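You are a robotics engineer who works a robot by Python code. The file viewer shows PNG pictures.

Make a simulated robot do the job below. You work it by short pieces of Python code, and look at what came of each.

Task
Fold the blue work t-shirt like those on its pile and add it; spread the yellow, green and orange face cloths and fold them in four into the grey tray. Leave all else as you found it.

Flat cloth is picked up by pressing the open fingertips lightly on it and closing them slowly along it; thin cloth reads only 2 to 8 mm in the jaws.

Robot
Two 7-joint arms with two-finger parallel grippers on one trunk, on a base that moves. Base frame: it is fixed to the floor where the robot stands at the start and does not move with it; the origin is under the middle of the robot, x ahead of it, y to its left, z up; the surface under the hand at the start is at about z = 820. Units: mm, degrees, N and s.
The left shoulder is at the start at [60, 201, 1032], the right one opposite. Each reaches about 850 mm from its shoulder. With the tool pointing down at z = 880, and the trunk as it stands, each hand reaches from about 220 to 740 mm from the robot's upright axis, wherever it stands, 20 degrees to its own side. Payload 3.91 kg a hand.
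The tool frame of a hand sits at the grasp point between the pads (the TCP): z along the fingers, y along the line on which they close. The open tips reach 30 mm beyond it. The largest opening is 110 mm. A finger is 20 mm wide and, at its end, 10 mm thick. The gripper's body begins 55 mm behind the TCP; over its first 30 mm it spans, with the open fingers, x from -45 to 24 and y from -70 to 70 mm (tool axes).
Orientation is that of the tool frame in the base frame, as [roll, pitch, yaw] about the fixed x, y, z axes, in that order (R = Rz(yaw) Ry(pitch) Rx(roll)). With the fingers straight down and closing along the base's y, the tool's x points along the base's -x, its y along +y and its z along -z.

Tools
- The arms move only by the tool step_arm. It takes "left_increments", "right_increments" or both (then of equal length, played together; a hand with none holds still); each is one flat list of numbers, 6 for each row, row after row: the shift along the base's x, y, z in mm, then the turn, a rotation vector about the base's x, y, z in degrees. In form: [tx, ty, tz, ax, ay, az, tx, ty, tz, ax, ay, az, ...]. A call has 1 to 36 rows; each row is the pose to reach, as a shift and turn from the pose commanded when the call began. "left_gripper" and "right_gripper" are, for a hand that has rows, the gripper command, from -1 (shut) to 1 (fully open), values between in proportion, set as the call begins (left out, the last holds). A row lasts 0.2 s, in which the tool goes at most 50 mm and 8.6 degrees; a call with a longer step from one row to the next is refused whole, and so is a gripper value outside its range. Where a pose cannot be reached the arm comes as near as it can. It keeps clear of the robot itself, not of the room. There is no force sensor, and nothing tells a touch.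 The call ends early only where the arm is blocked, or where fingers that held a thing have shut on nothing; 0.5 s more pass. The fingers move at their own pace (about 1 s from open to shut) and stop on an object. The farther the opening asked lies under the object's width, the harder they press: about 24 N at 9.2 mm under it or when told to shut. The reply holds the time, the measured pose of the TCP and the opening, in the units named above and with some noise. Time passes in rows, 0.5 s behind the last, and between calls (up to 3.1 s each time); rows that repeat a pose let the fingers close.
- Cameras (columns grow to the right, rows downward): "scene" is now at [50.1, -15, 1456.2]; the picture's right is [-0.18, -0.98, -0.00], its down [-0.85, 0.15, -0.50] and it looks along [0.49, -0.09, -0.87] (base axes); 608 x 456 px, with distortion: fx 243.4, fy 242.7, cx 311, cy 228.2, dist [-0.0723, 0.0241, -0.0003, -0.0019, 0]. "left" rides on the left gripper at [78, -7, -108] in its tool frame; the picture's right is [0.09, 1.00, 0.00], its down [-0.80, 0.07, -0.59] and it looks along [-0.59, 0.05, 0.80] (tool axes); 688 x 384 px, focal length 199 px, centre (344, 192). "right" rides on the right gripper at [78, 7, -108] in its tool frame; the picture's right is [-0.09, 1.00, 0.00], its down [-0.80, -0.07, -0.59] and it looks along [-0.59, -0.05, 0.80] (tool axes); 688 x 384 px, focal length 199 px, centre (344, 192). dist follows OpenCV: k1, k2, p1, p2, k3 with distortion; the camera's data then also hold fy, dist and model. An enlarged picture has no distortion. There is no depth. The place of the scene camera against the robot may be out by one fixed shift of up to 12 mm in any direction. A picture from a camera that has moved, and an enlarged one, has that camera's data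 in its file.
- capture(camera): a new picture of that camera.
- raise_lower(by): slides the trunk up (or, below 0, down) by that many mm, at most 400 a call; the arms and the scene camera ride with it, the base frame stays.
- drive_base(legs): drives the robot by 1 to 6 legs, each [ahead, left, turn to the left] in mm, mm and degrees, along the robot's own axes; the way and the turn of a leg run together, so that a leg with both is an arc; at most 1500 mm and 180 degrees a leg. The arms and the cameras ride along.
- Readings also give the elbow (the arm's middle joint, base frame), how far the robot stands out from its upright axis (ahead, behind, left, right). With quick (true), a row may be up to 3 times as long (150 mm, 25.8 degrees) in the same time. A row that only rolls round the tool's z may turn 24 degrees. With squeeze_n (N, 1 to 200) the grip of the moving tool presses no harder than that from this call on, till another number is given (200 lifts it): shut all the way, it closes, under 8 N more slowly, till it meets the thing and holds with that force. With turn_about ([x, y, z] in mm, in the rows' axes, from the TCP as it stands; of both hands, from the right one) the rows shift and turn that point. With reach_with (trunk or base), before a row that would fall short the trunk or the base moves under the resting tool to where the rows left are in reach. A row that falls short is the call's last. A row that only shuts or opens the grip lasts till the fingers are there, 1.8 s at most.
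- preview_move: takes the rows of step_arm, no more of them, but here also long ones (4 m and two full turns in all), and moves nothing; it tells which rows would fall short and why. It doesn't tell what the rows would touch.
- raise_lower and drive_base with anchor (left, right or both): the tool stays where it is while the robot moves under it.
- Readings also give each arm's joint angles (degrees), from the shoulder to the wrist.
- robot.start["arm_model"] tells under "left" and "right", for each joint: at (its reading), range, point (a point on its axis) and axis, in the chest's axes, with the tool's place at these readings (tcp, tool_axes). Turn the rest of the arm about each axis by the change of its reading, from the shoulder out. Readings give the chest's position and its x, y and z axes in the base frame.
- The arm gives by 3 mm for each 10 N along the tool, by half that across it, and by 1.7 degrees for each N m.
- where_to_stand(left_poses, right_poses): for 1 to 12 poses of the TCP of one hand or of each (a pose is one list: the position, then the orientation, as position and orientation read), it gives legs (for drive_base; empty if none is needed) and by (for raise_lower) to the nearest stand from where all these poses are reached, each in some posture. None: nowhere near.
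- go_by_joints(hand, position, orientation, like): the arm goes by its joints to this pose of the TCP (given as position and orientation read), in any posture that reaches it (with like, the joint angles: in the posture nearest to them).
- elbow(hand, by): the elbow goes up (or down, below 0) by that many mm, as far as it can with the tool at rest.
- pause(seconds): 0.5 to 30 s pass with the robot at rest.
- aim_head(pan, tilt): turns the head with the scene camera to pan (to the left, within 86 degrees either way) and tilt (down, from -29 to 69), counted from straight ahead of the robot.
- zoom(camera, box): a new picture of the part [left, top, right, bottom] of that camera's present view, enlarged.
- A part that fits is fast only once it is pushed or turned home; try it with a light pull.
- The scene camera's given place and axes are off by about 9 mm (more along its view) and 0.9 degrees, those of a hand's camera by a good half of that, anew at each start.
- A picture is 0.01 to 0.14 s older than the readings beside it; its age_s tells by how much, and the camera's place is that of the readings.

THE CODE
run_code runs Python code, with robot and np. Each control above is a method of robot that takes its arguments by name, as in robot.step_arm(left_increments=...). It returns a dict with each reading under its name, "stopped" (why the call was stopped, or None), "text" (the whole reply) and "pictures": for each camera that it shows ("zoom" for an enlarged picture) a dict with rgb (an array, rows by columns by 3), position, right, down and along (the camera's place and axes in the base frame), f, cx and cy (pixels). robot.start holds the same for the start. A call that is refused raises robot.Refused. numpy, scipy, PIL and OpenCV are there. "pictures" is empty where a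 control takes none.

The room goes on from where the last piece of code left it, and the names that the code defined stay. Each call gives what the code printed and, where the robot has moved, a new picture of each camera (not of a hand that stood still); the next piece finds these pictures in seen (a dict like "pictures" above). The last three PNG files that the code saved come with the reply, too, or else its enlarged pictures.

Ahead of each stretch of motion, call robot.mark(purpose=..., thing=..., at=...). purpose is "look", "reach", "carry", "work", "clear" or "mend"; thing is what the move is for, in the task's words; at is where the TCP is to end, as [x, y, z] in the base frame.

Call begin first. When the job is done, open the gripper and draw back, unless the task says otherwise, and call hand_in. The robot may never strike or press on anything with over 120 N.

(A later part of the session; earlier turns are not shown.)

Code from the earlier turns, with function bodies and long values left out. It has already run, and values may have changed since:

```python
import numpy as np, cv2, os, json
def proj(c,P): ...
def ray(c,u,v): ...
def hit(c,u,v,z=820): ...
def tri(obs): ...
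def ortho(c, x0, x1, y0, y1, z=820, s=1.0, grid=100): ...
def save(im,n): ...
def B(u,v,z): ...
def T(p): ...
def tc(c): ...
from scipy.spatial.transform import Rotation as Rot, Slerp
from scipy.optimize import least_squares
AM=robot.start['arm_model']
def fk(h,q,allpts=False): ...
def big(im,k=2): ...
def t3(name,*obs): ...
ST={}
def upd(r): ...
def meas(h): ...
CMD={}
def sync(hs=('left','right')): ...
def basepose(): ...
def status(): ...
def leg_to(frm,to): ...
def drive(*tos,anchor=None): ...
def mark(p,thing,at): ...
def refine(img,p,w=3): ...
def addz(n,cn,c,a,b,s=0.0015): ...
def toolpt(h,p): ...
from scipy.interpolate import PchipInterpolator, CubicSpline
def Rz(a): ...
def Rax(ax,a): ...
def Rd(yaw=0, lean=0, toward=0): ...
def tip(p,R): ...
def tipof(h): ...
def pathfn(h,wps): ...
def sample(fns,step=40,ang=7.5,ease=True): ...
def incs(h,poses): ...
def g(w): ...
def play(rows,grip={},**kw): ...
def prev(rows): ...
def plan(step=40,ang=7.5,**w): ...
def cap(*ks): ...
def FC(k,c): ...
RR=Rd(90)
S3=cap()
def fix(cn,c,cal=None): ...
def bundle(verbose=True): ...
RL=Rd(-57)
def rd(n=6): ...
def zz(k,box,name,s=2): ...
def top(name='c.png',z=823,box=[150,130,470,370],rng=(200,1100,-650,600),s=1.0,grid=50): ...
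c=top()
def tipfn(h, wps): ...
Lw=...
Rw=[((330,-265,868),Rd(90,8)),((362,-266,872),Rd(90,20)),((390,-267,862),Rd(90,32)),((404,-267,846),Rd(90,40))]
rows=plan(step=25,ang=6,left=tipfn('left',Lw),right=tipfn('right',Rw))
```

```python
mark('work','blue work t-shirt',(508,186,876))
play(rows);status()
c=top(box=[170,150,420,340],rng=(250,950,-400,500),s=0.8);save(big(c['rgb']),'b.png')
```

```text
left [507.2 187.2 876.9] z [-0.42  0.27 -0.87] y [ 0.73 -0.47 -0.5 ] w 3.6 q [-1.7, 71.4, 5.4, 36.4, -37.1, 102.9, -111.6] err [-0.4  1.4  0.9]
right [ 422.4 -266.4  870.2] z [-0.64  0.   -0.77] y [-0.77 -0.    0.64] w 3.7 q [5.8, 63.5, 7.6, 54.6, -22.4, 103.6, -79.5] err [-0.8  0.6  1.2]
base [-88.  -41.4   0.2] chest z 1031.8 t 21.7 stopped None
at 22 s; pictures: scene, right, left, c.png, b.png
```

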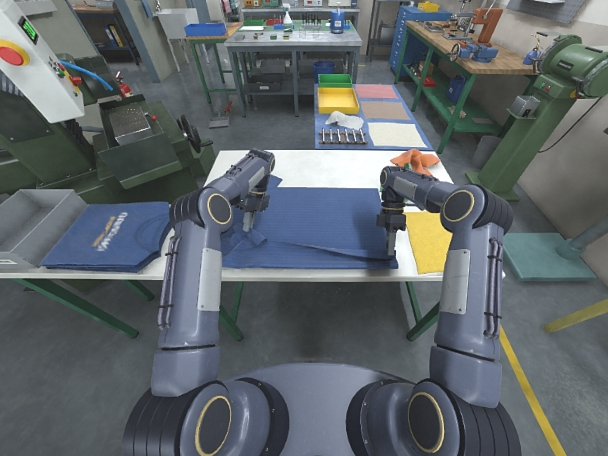

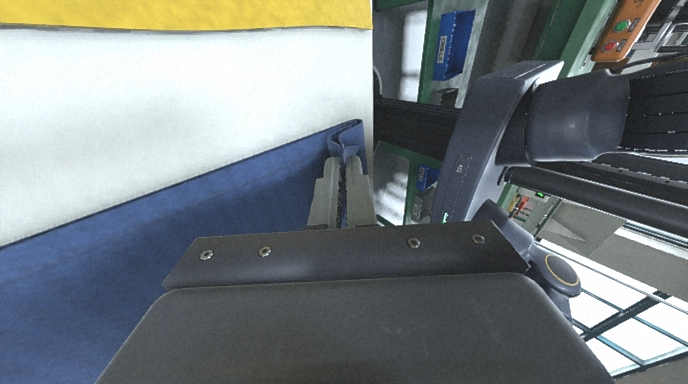

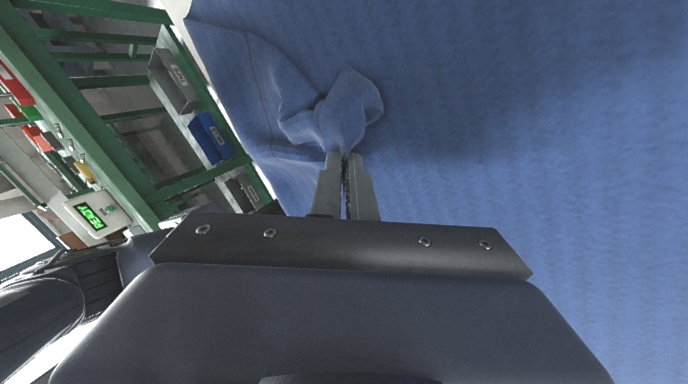

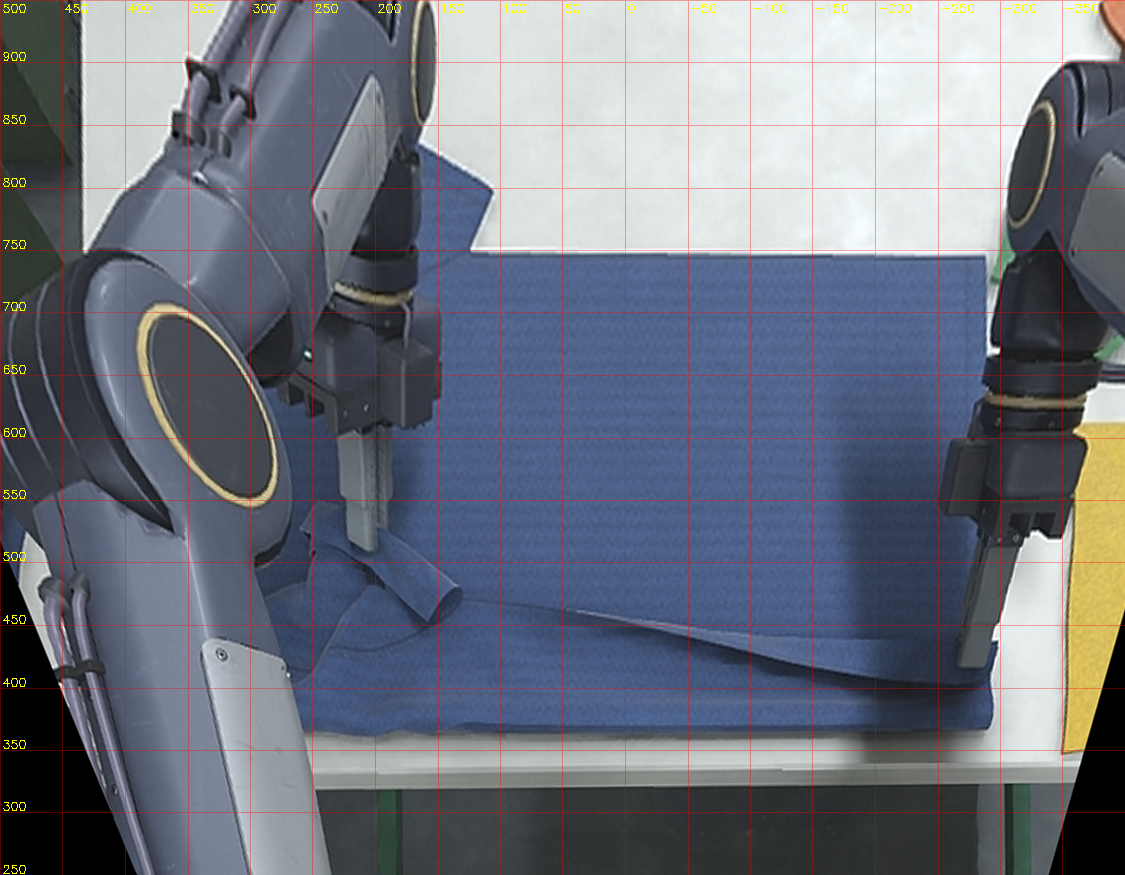

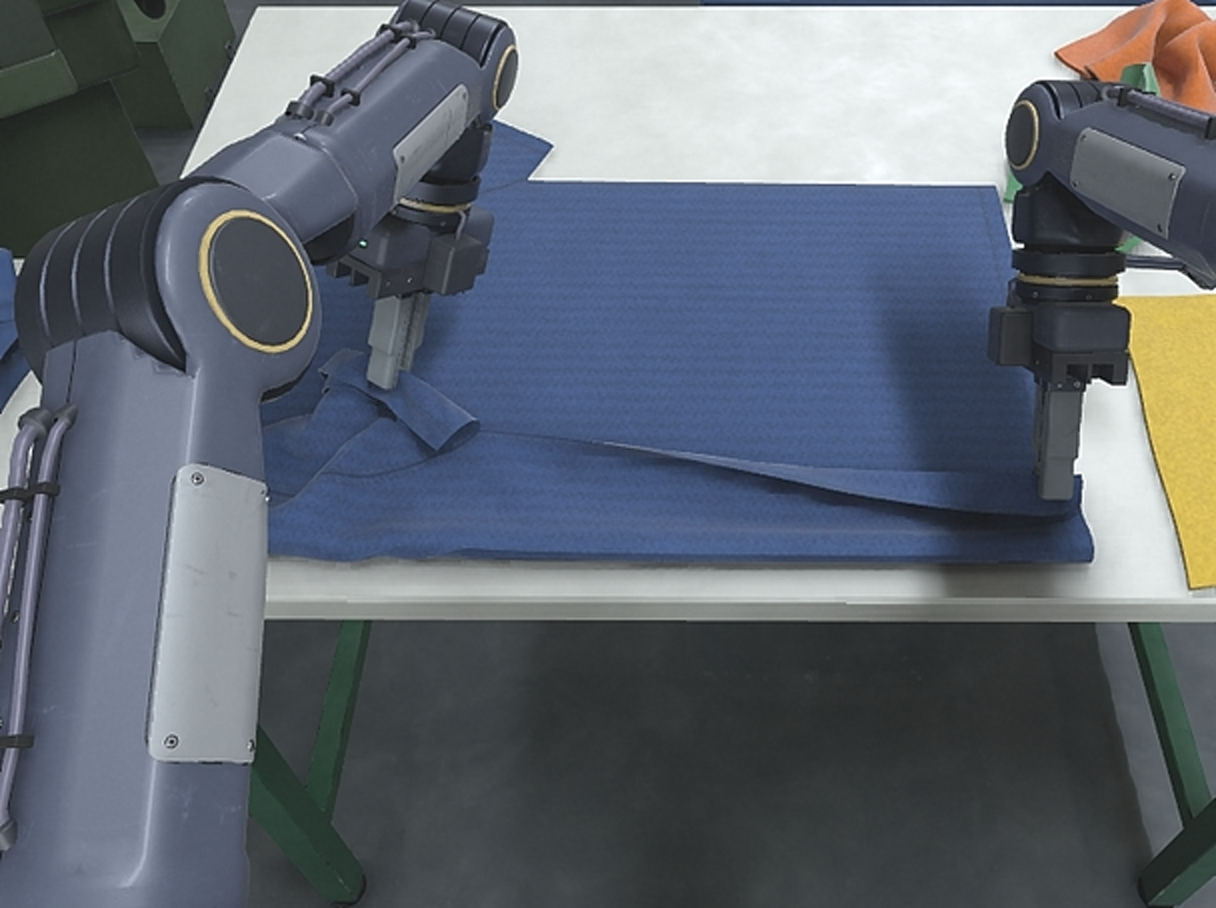

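```python
zp2=zz('scene',[20,185,190,290],'a.png')
zz('left',[160,0,460,200],'b.png');zz('right',[280,100,420,200],'c.png',1)
```

```text
at 22 s; pictures: a.png, b.png, c.png
```

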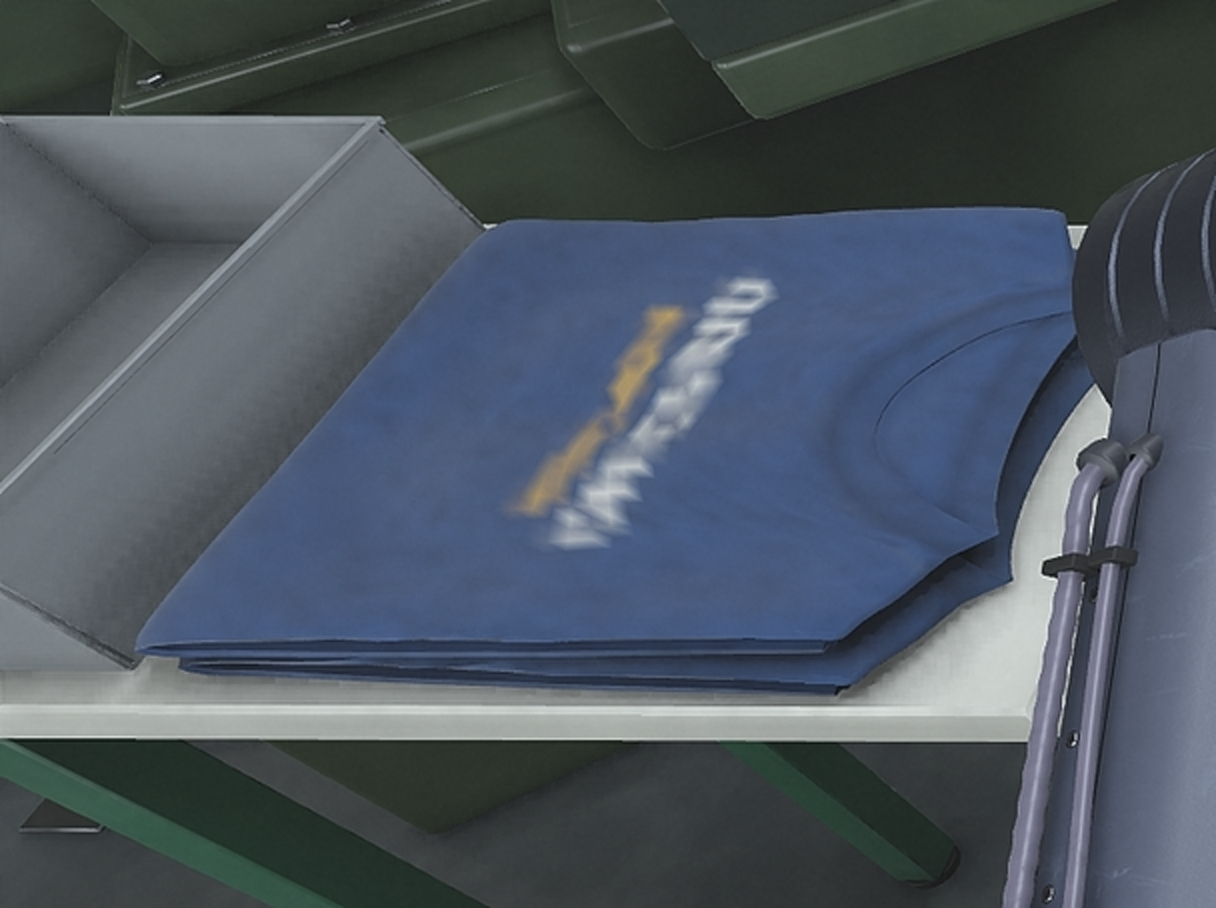

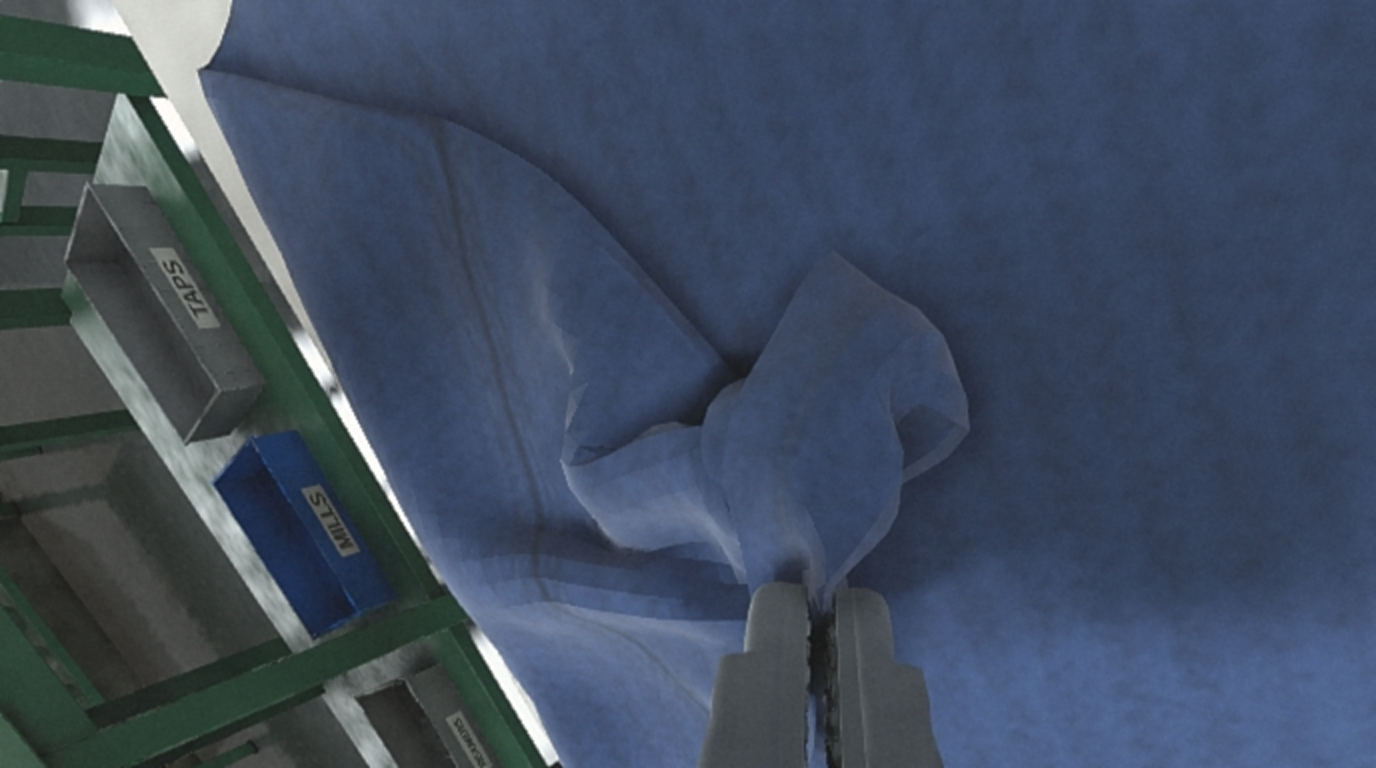

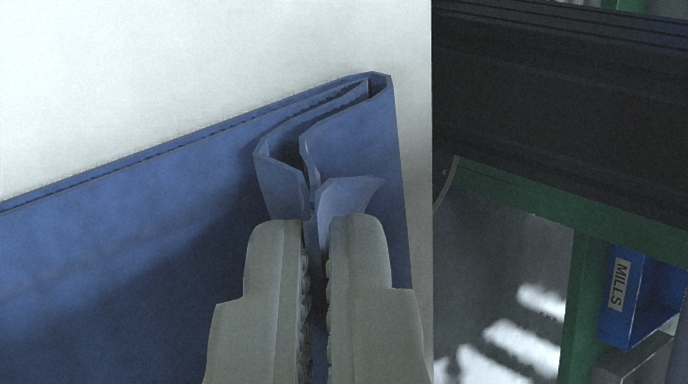

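```python
mark('clear','blue work t-shirt',(600,185,920))
Lw=[((505,192,843),Rd(-120,15,-33)),((545,188,837),Rd(-112,0,-33)),((590,184,838),Rd(-105,0)),((610,184,890),Rd(-90,-5))]
Rw=[((414,-267,841),Rd(90,20)),((450,-267,835),Rd(90,0)),((490,-267,835),Rd(90,0)),((530,-267,890),Rd(90,0))]
rows=plan(step=25,ang=7.5,left=tipfn('left',Lw),right=tipfn('right',Rw))
rows={h:[CMD[h]]*2+rows[h] for h in rows}
prev(rows)
play(rows,grip={'left':22,'right':22});status()
c=top(box=[170,150,420,340],rng=(250,950,-400,500),s=0.8);save(big(c['rgb']),'b.png')
```

```text
14 rows; every row is in reach
left [607.3 184.7 920.7] z [ 0.09 -0.   -1.  ] y [1.   0.   0.09] w 21.6 q [1.5, 64.5, 8.3, 34.6, -28.2, 77.8, -83.7] err [-0.1  0.7  0.8]
right [ 529.4 -265.9  920.7] z [-0.01 -0.   -1.  ] y [-1.   -0.    0.01] w 21.7 q [3.7, 51.5, 9.7, 60.2, -29.1, 72.1, -77.7] err [-0.6  1.1  0.7]
base [-88.  -41.4   0.2] chest z 1031.7 t 25.6 stopped None
at 26 s; pictures: scene, right, left, c.png, b.png
```

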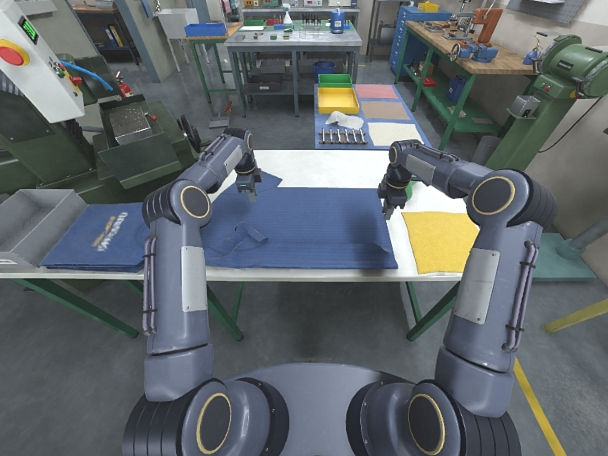

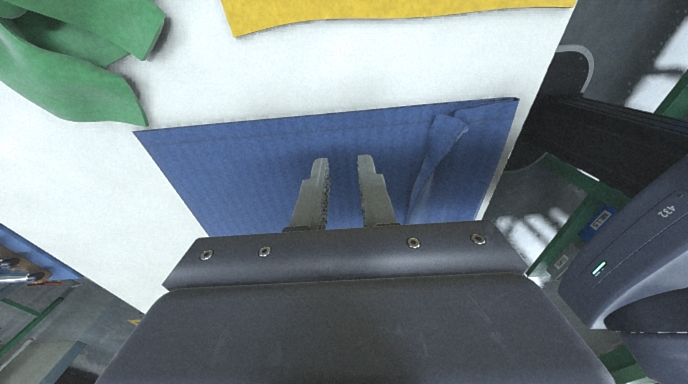

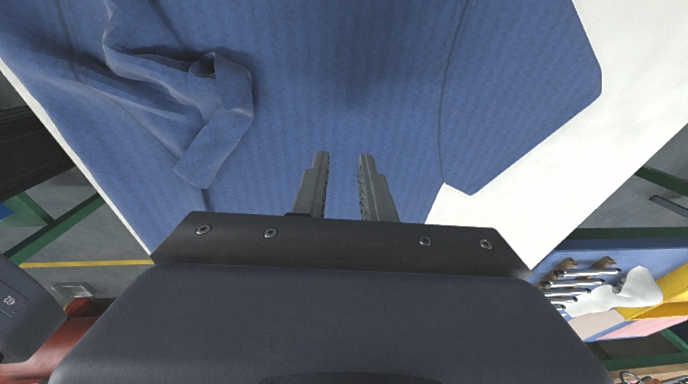

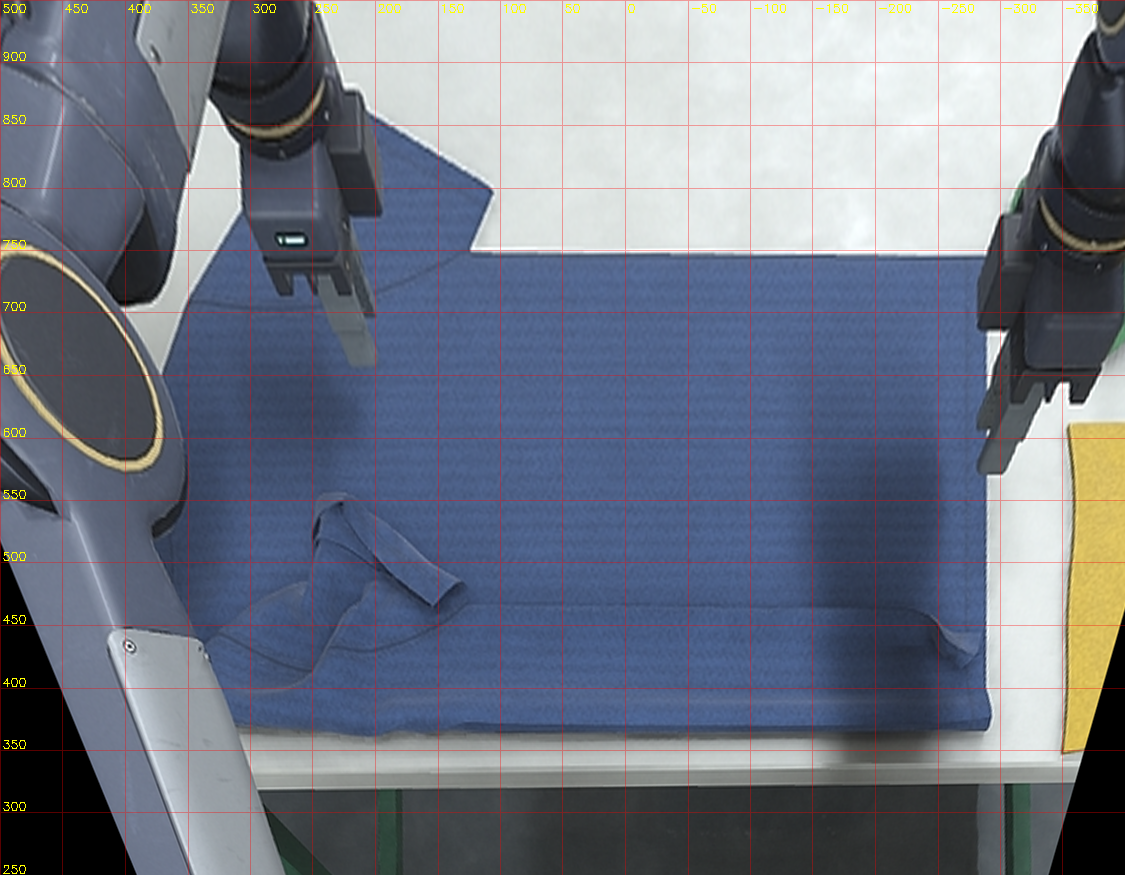

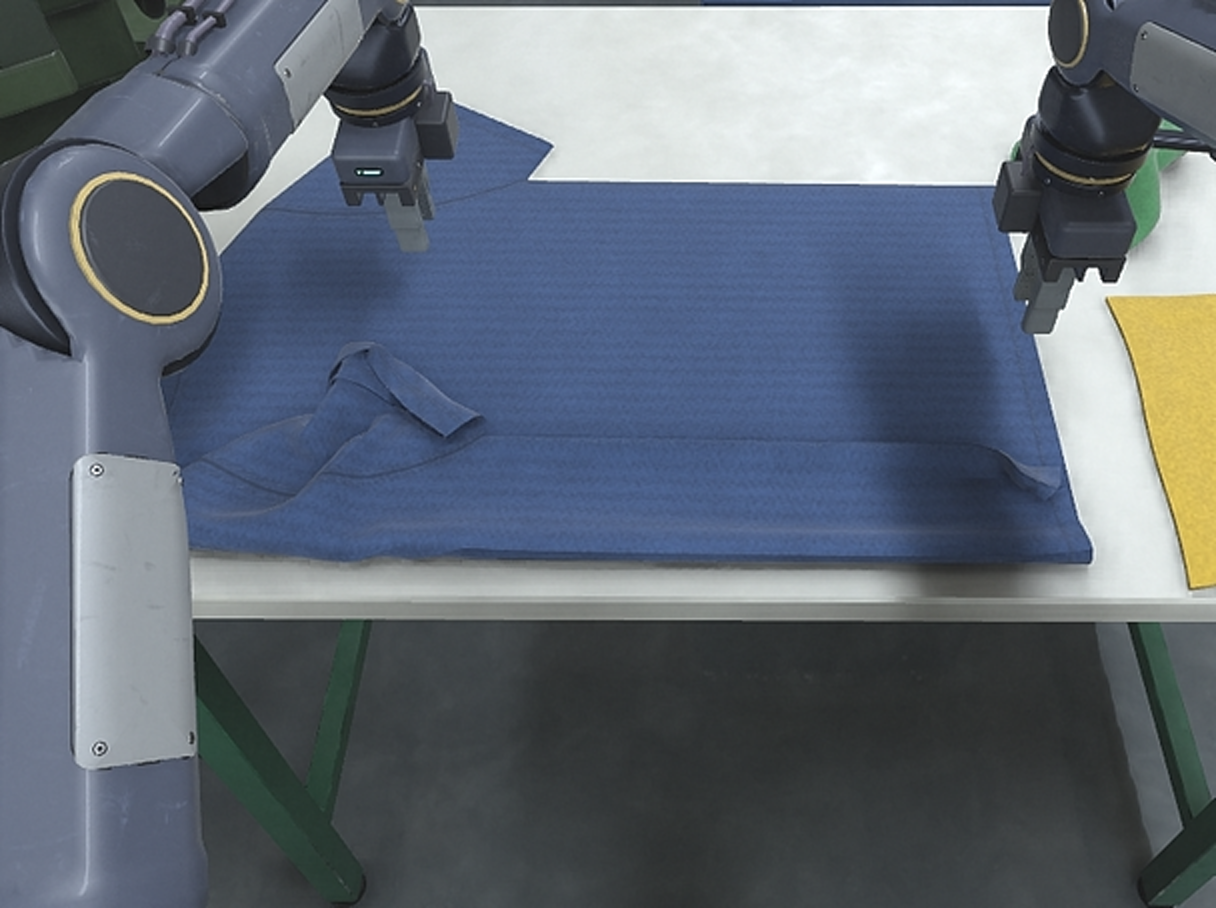

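```python
za1=zz('left',[60,0,320,200],'a.png');zb1=zz('right',[390,80,550,200],'b.png',1);zc1=zz('scene',[205,210,285,275],'c.png')
```

```text
at 26 s; pictures: a.png, b.png, c.png
```

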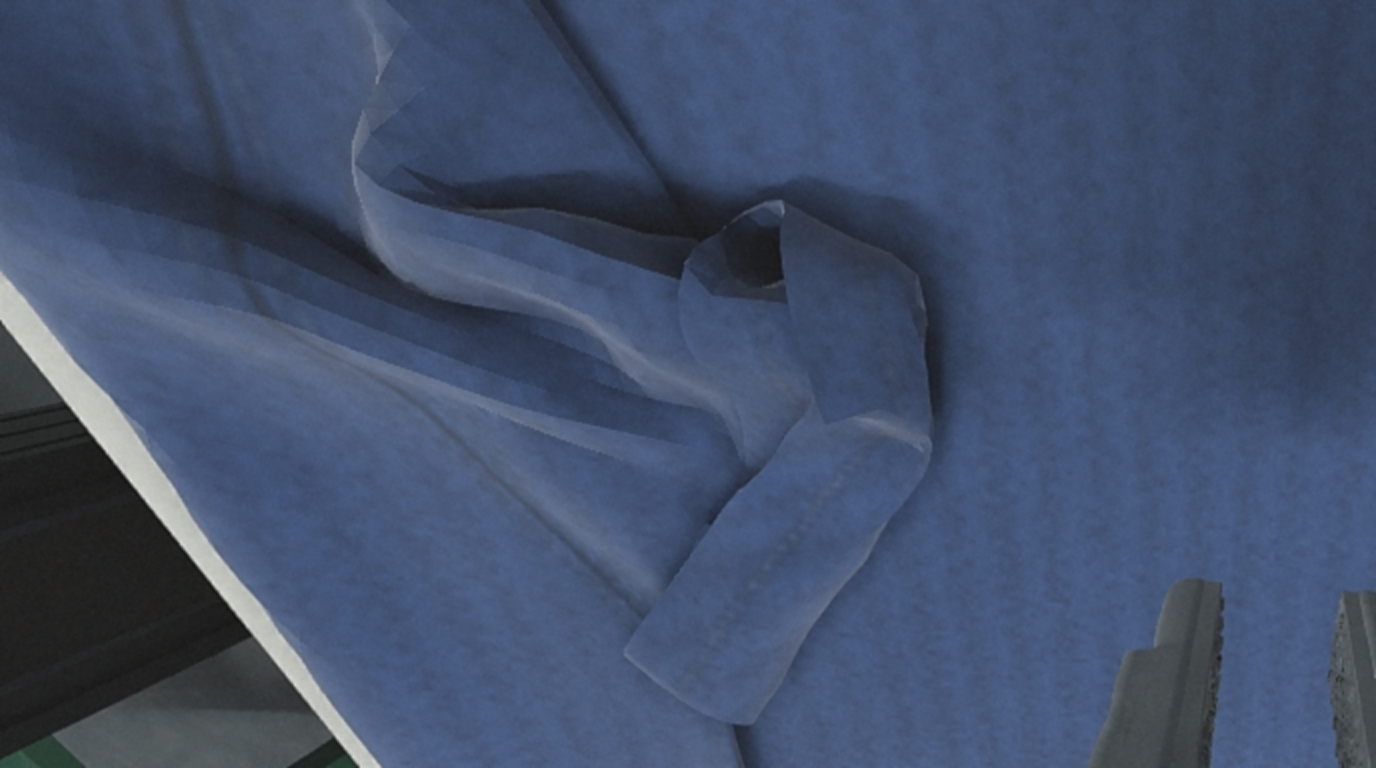

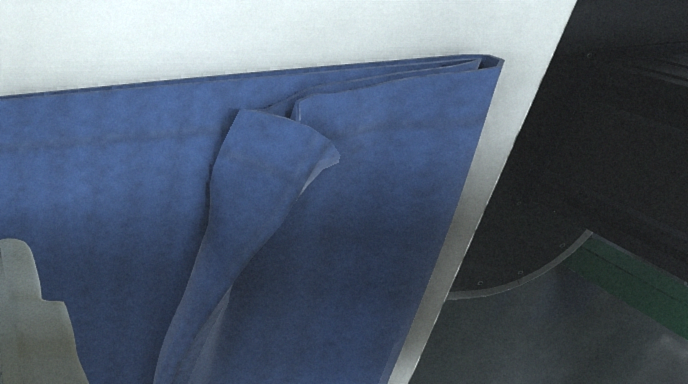

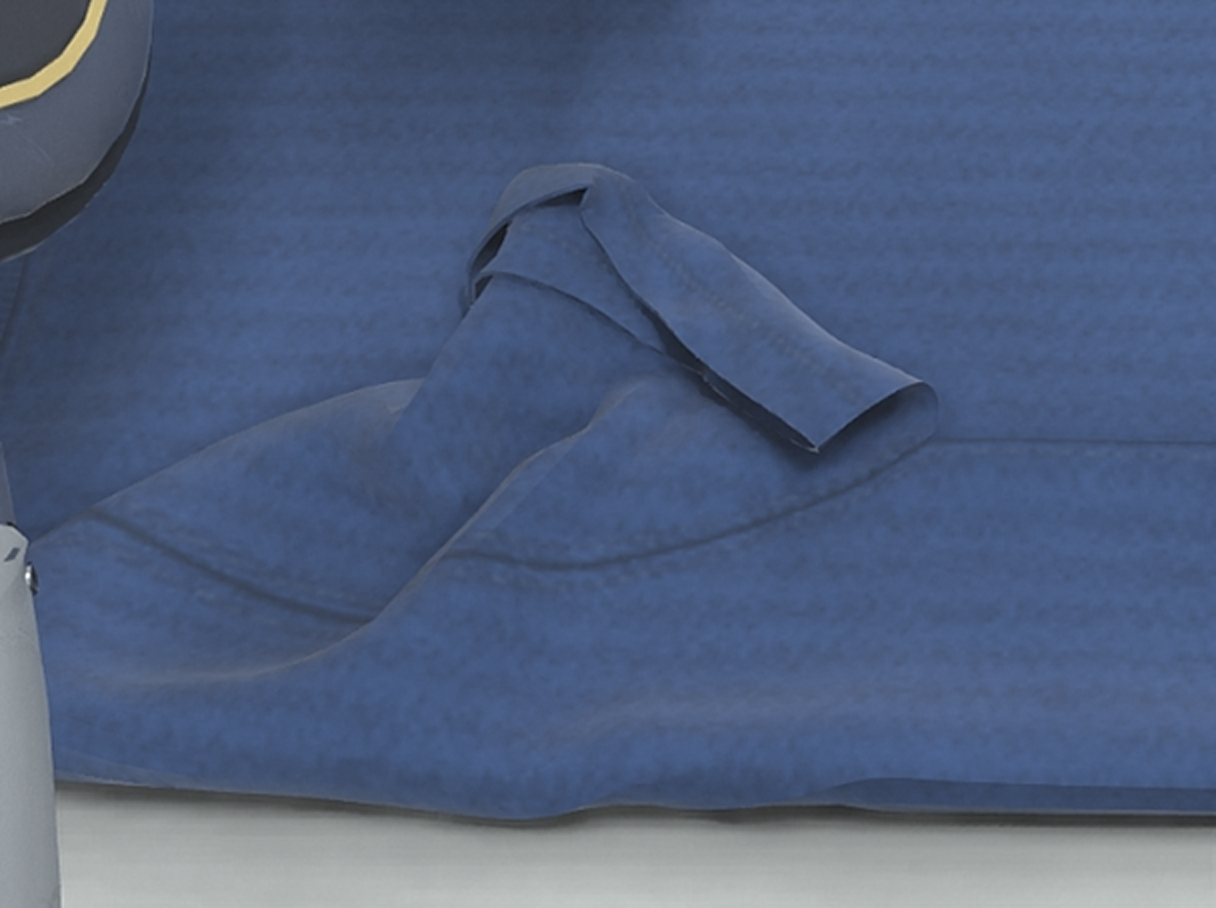

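```python
def t3(name,*obs):
    p,e=tri([(FC(k,c),u/2,v/2) for k,c,u,v in obs]);print(name,p.round(0),np.round(e,1));return p
t3('cuffL',('left',za1,625,655),('scene',zc1,817,450))
t3('cuffLfold',('left',za1,752,724),('scene',zc1,930,388))
t3('kink',('left',za1,830,422),('scene',zc1,585,195))
t3('kink2',('left',za1,928,447),('scene',zc1,600,170))
t3('tip?',('left',za1,780,202),('scene',zc1,470,290))
t3('tip?b',('left',za1,780,202),('scene',zc1,510,185))
t3('pleat',('left',za1,685,280),('scene',zc1,480,278))
t3('ridge',('left',za1,745,460),('scene',zc1,640,378))
# epipolar lines of left points in the scene zoom
im=big(zc1['rgb']).copy();cl=FC('left',za1);cs=FC('scene',zc1)
for i,(a,b) in enumerate([(780,202),(830,422),(928,447),(918,275),(685,280),(355,170),(690,225)]):
    for z in range(822,862,5):
        q=proj(cs,hit(cl,a/2,b/2,z))*2;cv2.circle(im,tuple(int(x) for x in q),2,(255,255,0),-1)
    cv2.putText(im,str(i),tuple(int(x) for x in q),0,.7,(255,0,0),2)
save(im,'a.png')
save(ortho(cl,350,620,100,400,z=835,s=.35,grid=20),'b.png')
```

```text
cuffL [449. 148. 842.] [0.2 0.2]
cuffLfold [471. 124. 839.] [0.2 0.2]
kink [518. 212. 855.] [1. 1.]
kink2 [533. 210. 849.] [4.2 4.2]
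tip? [508. 247. 828.] [0.6 0.6]
tip?b [521. 241. 852.] [7.8 7.8]
pleat [496. 235. 849.] [0.7 0.7]
ridge [483. 196. 827.] [2.6 2.6]
at 26 s; pictures: a.png, b.png
```

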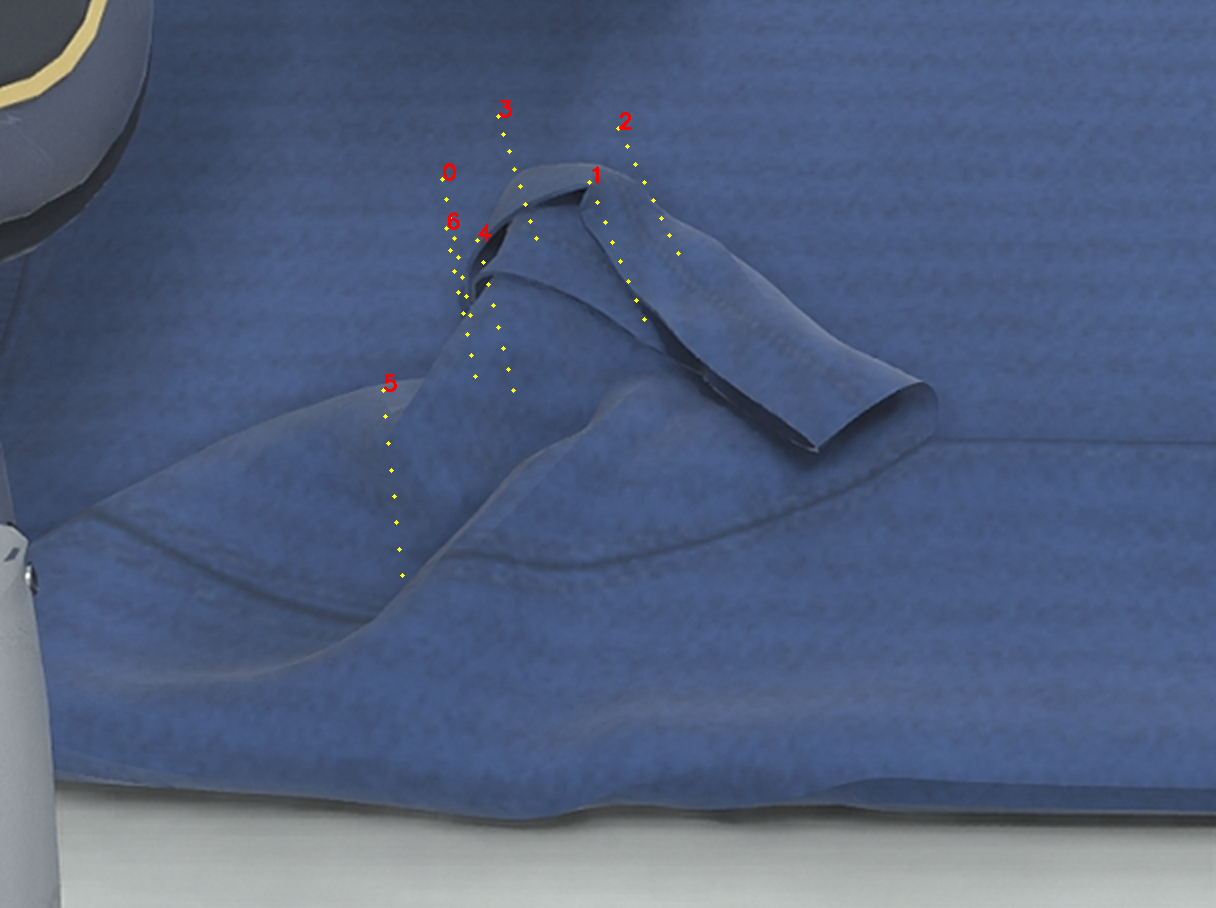

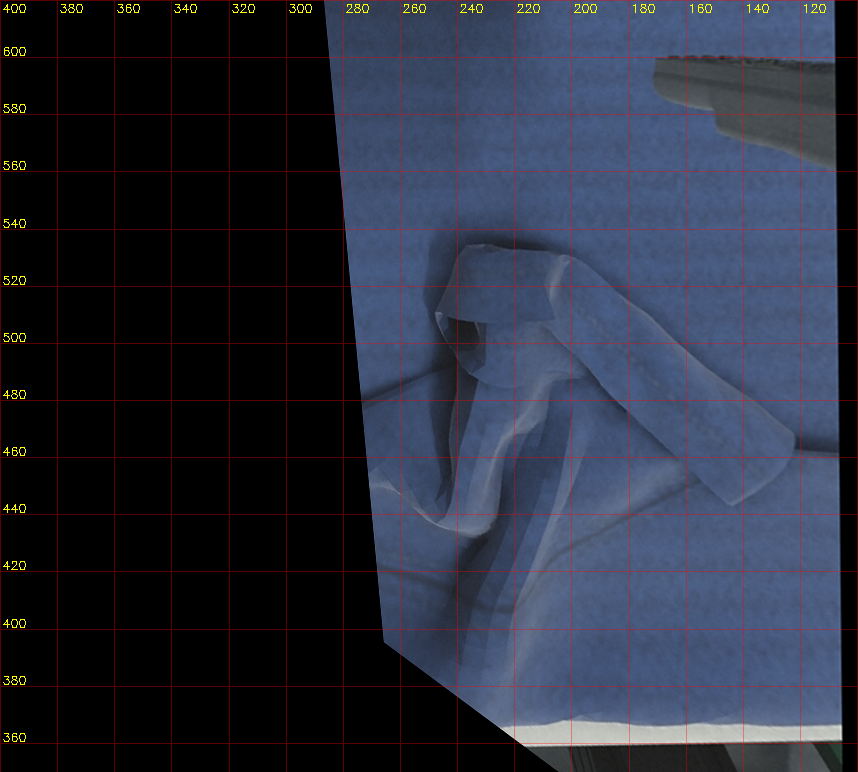

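```python
S4=cap()
t3('432',('left',S3['left'],22,414),('right',S3['right'],1274,434),('right',S4['right'],1328,422),('left',S4['left'],18,600))
t3('led',('right',S3['right'],1150,550),('right',S4['right'],1197,537))
print(basepose())
cs=FC('scene',S4['scene'])
for z in (820,840,860,880): print(z,[hit(cs,a,b,z).round(0)[:2] for a,b in [(311,363),(260,368),(225,380)]])
zz('right',[500,60,688,384],'a.png');
def ik(h,base,p,R,q0,chz=1032):
    u,v,a=base;Rb=Rz(a);pc=Rb.T@(np.array(p)-[u+2.5,v-2,chz]);Rc=Rb.T@R
    lo,hi=np.array(AM[h]['range']).T
    def f(q):
        P,Rt=fk(h,q);return np.r_[P-pc,200*Rot.from_matrix(Rt@Rc.T).as_rotvec(),0.01*(q-q0)]
    s=least_squares(f,np.clip(q0,lo+4,hi-4),bounds=(lo+2,hi-2));return s.x,np.linalg.norm(s.fun[:6])
for b in [(100,10,-18),(110,10,-15),(90,20,-22),(120,0,-10)]:
    print(b,[ (lambda x:(x[0].round(0),round(x[1],1)))(ik(h,b,p,R,np.array(ST[h+'_joint angles']))) for h,p,R in [('left',(853,233,852),Rd(-78)),('right',(724,-268,852),Rd(90))]])
```

```text
432 [  91. -117.  820.] [0.6 1.4 0.7 2.1]
led [ 82.  31. 818.] [0.2 0.2]
(np.float64(-87.97112695105761), np.float64(-41.36630057136975), np.float64(0.1999999999999993))
820 [array([100., -25.]), array([87., 98.]), array([ 59., 177.])]
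840 [array([ 97., -25.]), array([84., 94.]), array([ 56., 171.])]
860 [array([ 93., -25.]), array([80., 90.]), array([ 54., 164.])]
880 [array([ 89., -25.]), array([77., 86.]), array([ 52., 158.])]
(100, 10, -18) [(array([ 22.,  69.,   6.,  25., -25.,  81., -77.]), np.float64(0.0)), (array([ -9.,  79.,  11.,  27., -31.,  80., -89.]), np.float64(0.0))]
(110, 10, -15) [(array([ 19.,  69.,   6.,  26., -25.,  80., -76.]), np.float64(0.0)), (array([ -5.,  72.,  11.,  40., -31.,  74., -86.]), np.float64(0.0))]
(90, 20, -22) [(array([ 26.,  67.,   6.,  26., -24.,  80., -77.]), np.float64(0.0)), (array([-15.,  91.,  11.,   4., -30.,  89., -96.]), np.float64(5.6))]
(120, 0, -10) [(array([ 14.,  74.,   7.,  20., -26.,  83., -78.]), np.float64(0.0)), (array([ -0.,  64.,  10.,  53., -32.,  69., -82.]), np.float64(0.0))]
at 26 s; pictures: a.png
```

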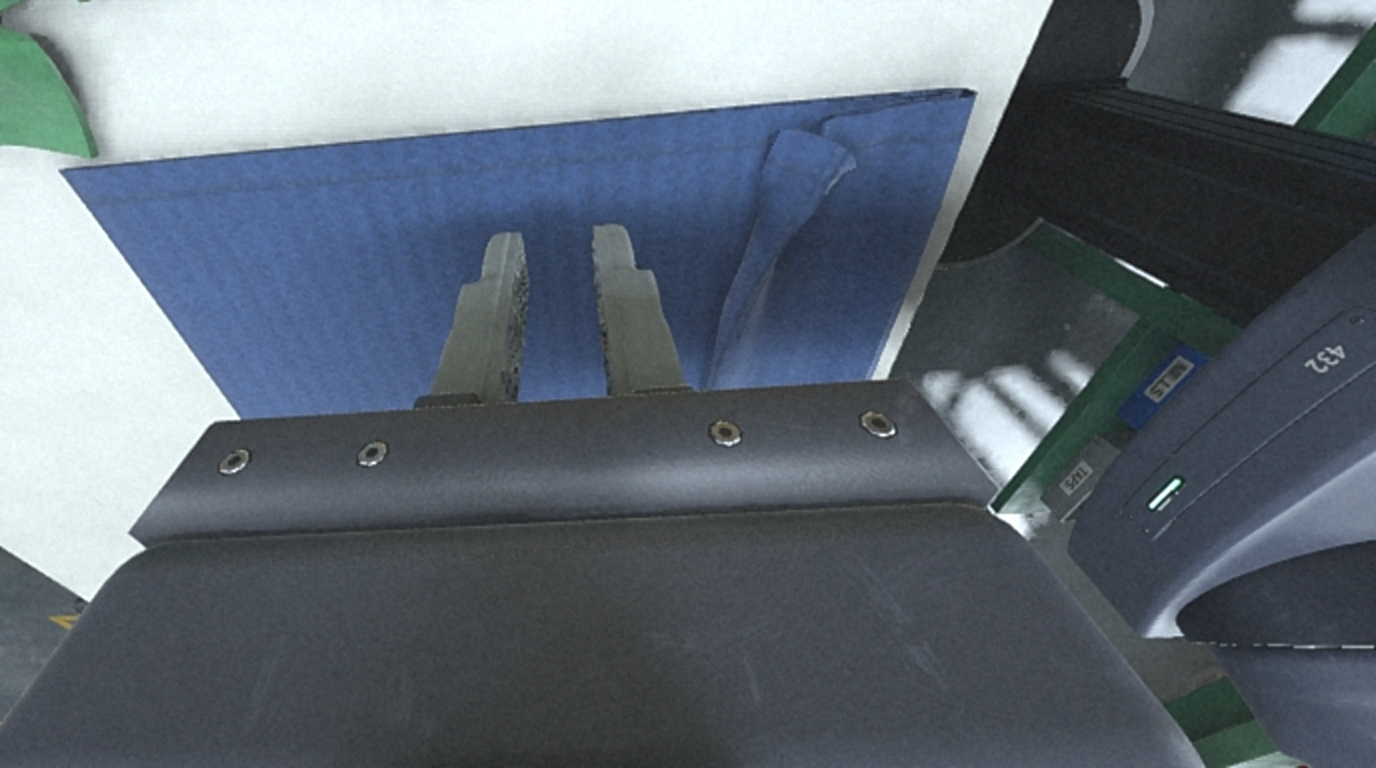

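```python
mark('reach','blue work t-shirt',(521,234,900))
r=drive((105,10,-16),anchor='both');status()
rows=plan(left=[tip((521,234,872),Rd(-90))],right=[tip((432,-270,872),Rd(90))]);prev(rows)
play(rows,grip={'left':32,'right':32});status()
za1=zz('left',[224,60,464,230],'a.png');zb1=zz('right',[224,60,464,230],'b.png');c=top(box=[100,150,420,390],rng=(250,950,-400,500),s=0.8)
```

```text
time_s: 32.9
left_position: [627.4, -80.3, 920.5]
left_orientation: [174.8, 0.1, 65.3]
left_grip_width: 21.6
left_joint angles: [10.9, 22.3, 2.3, 105.5, -29.1, 47.3, -65.9]
left_elbow: [441.0, 109.0, 1317.0]
right_position: [371.0, -459.1, 920.9]
right_orientation: [-180.0, 0.0, -114.6]
right_grip_width: 21.7
right_joint angles: [-1.4, 36.7, 12.7, 93.9, -32.3, 58.8, -73.8]
right_elbow: [105.0, -419.0, 1288.0]
trunk travel left (down, up): [-476.0, 114.0]
robot x, y, heading: [85.9, -28.6, -39.4]
stands out: [550.0, 290.0, 400.0, 360.0]
chest position: [88.6, -29.3, 1031.8]
chest axes: [[0.7717, -0.636, -0.002], [0.636, 0.7717, -0.0003], [0.0018, -0.001, 1.0]]
head pan, tilt: [0.0, 50.0]
stopped in leg 1: the robot was blocked (the scanner: something stands in the base's way); the commanded pose is now the measured one
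left [604.9 185.  920.5] z [ 0.09 -0.   -1.  ] y [ 1.   -0.01  0.09] w 21.6 q [10.9, 22.3, 2.3, 105.5, -29.1, 47.3, -65.9] err [0. 0. 0.]
right [ 527.1 -265.8  920.9] z [ 0. -0. -1.] y [-1.    0.01 -0.  ] w 21.7 q [-1.4, 36.7, 12.7, 93.9, -32.3, 58.8, -73.8] err [0. 0. 0.]
base [ 90.1   9.3 -15.1] chest z 1031.8 t 32.9 stopped stopped in leg 1: the robot was blocked (the scanner: something stands in the base's way); the commanded pose is now the measured one
4 rows; every row is in reach
left [520.6 234.3 902.2] z [-0. -0. -1.] y [ 1. -0. -0.] w 31.6 q [17.8, 13.9, 0.0, 119.1, -27.6, 44.2, -73.0] err [-0.4  0.3  0.2]
right [ 431.3 -270.2  901.9] z [ 0. -0. -1.] y [-1.    0.01 -0.  ] w 31.7 q [1.8, 25.8, 11.4, 115.2, -34.4, 48.0, -71.1] err [-0.7 -0.2 -0.1]
base [ 90.1   9.3 -15.1] chest z 1031.8 t 34.1 stopped None
at 34 s; pictures: scene, right, left, a.png, b.png, c.png
```

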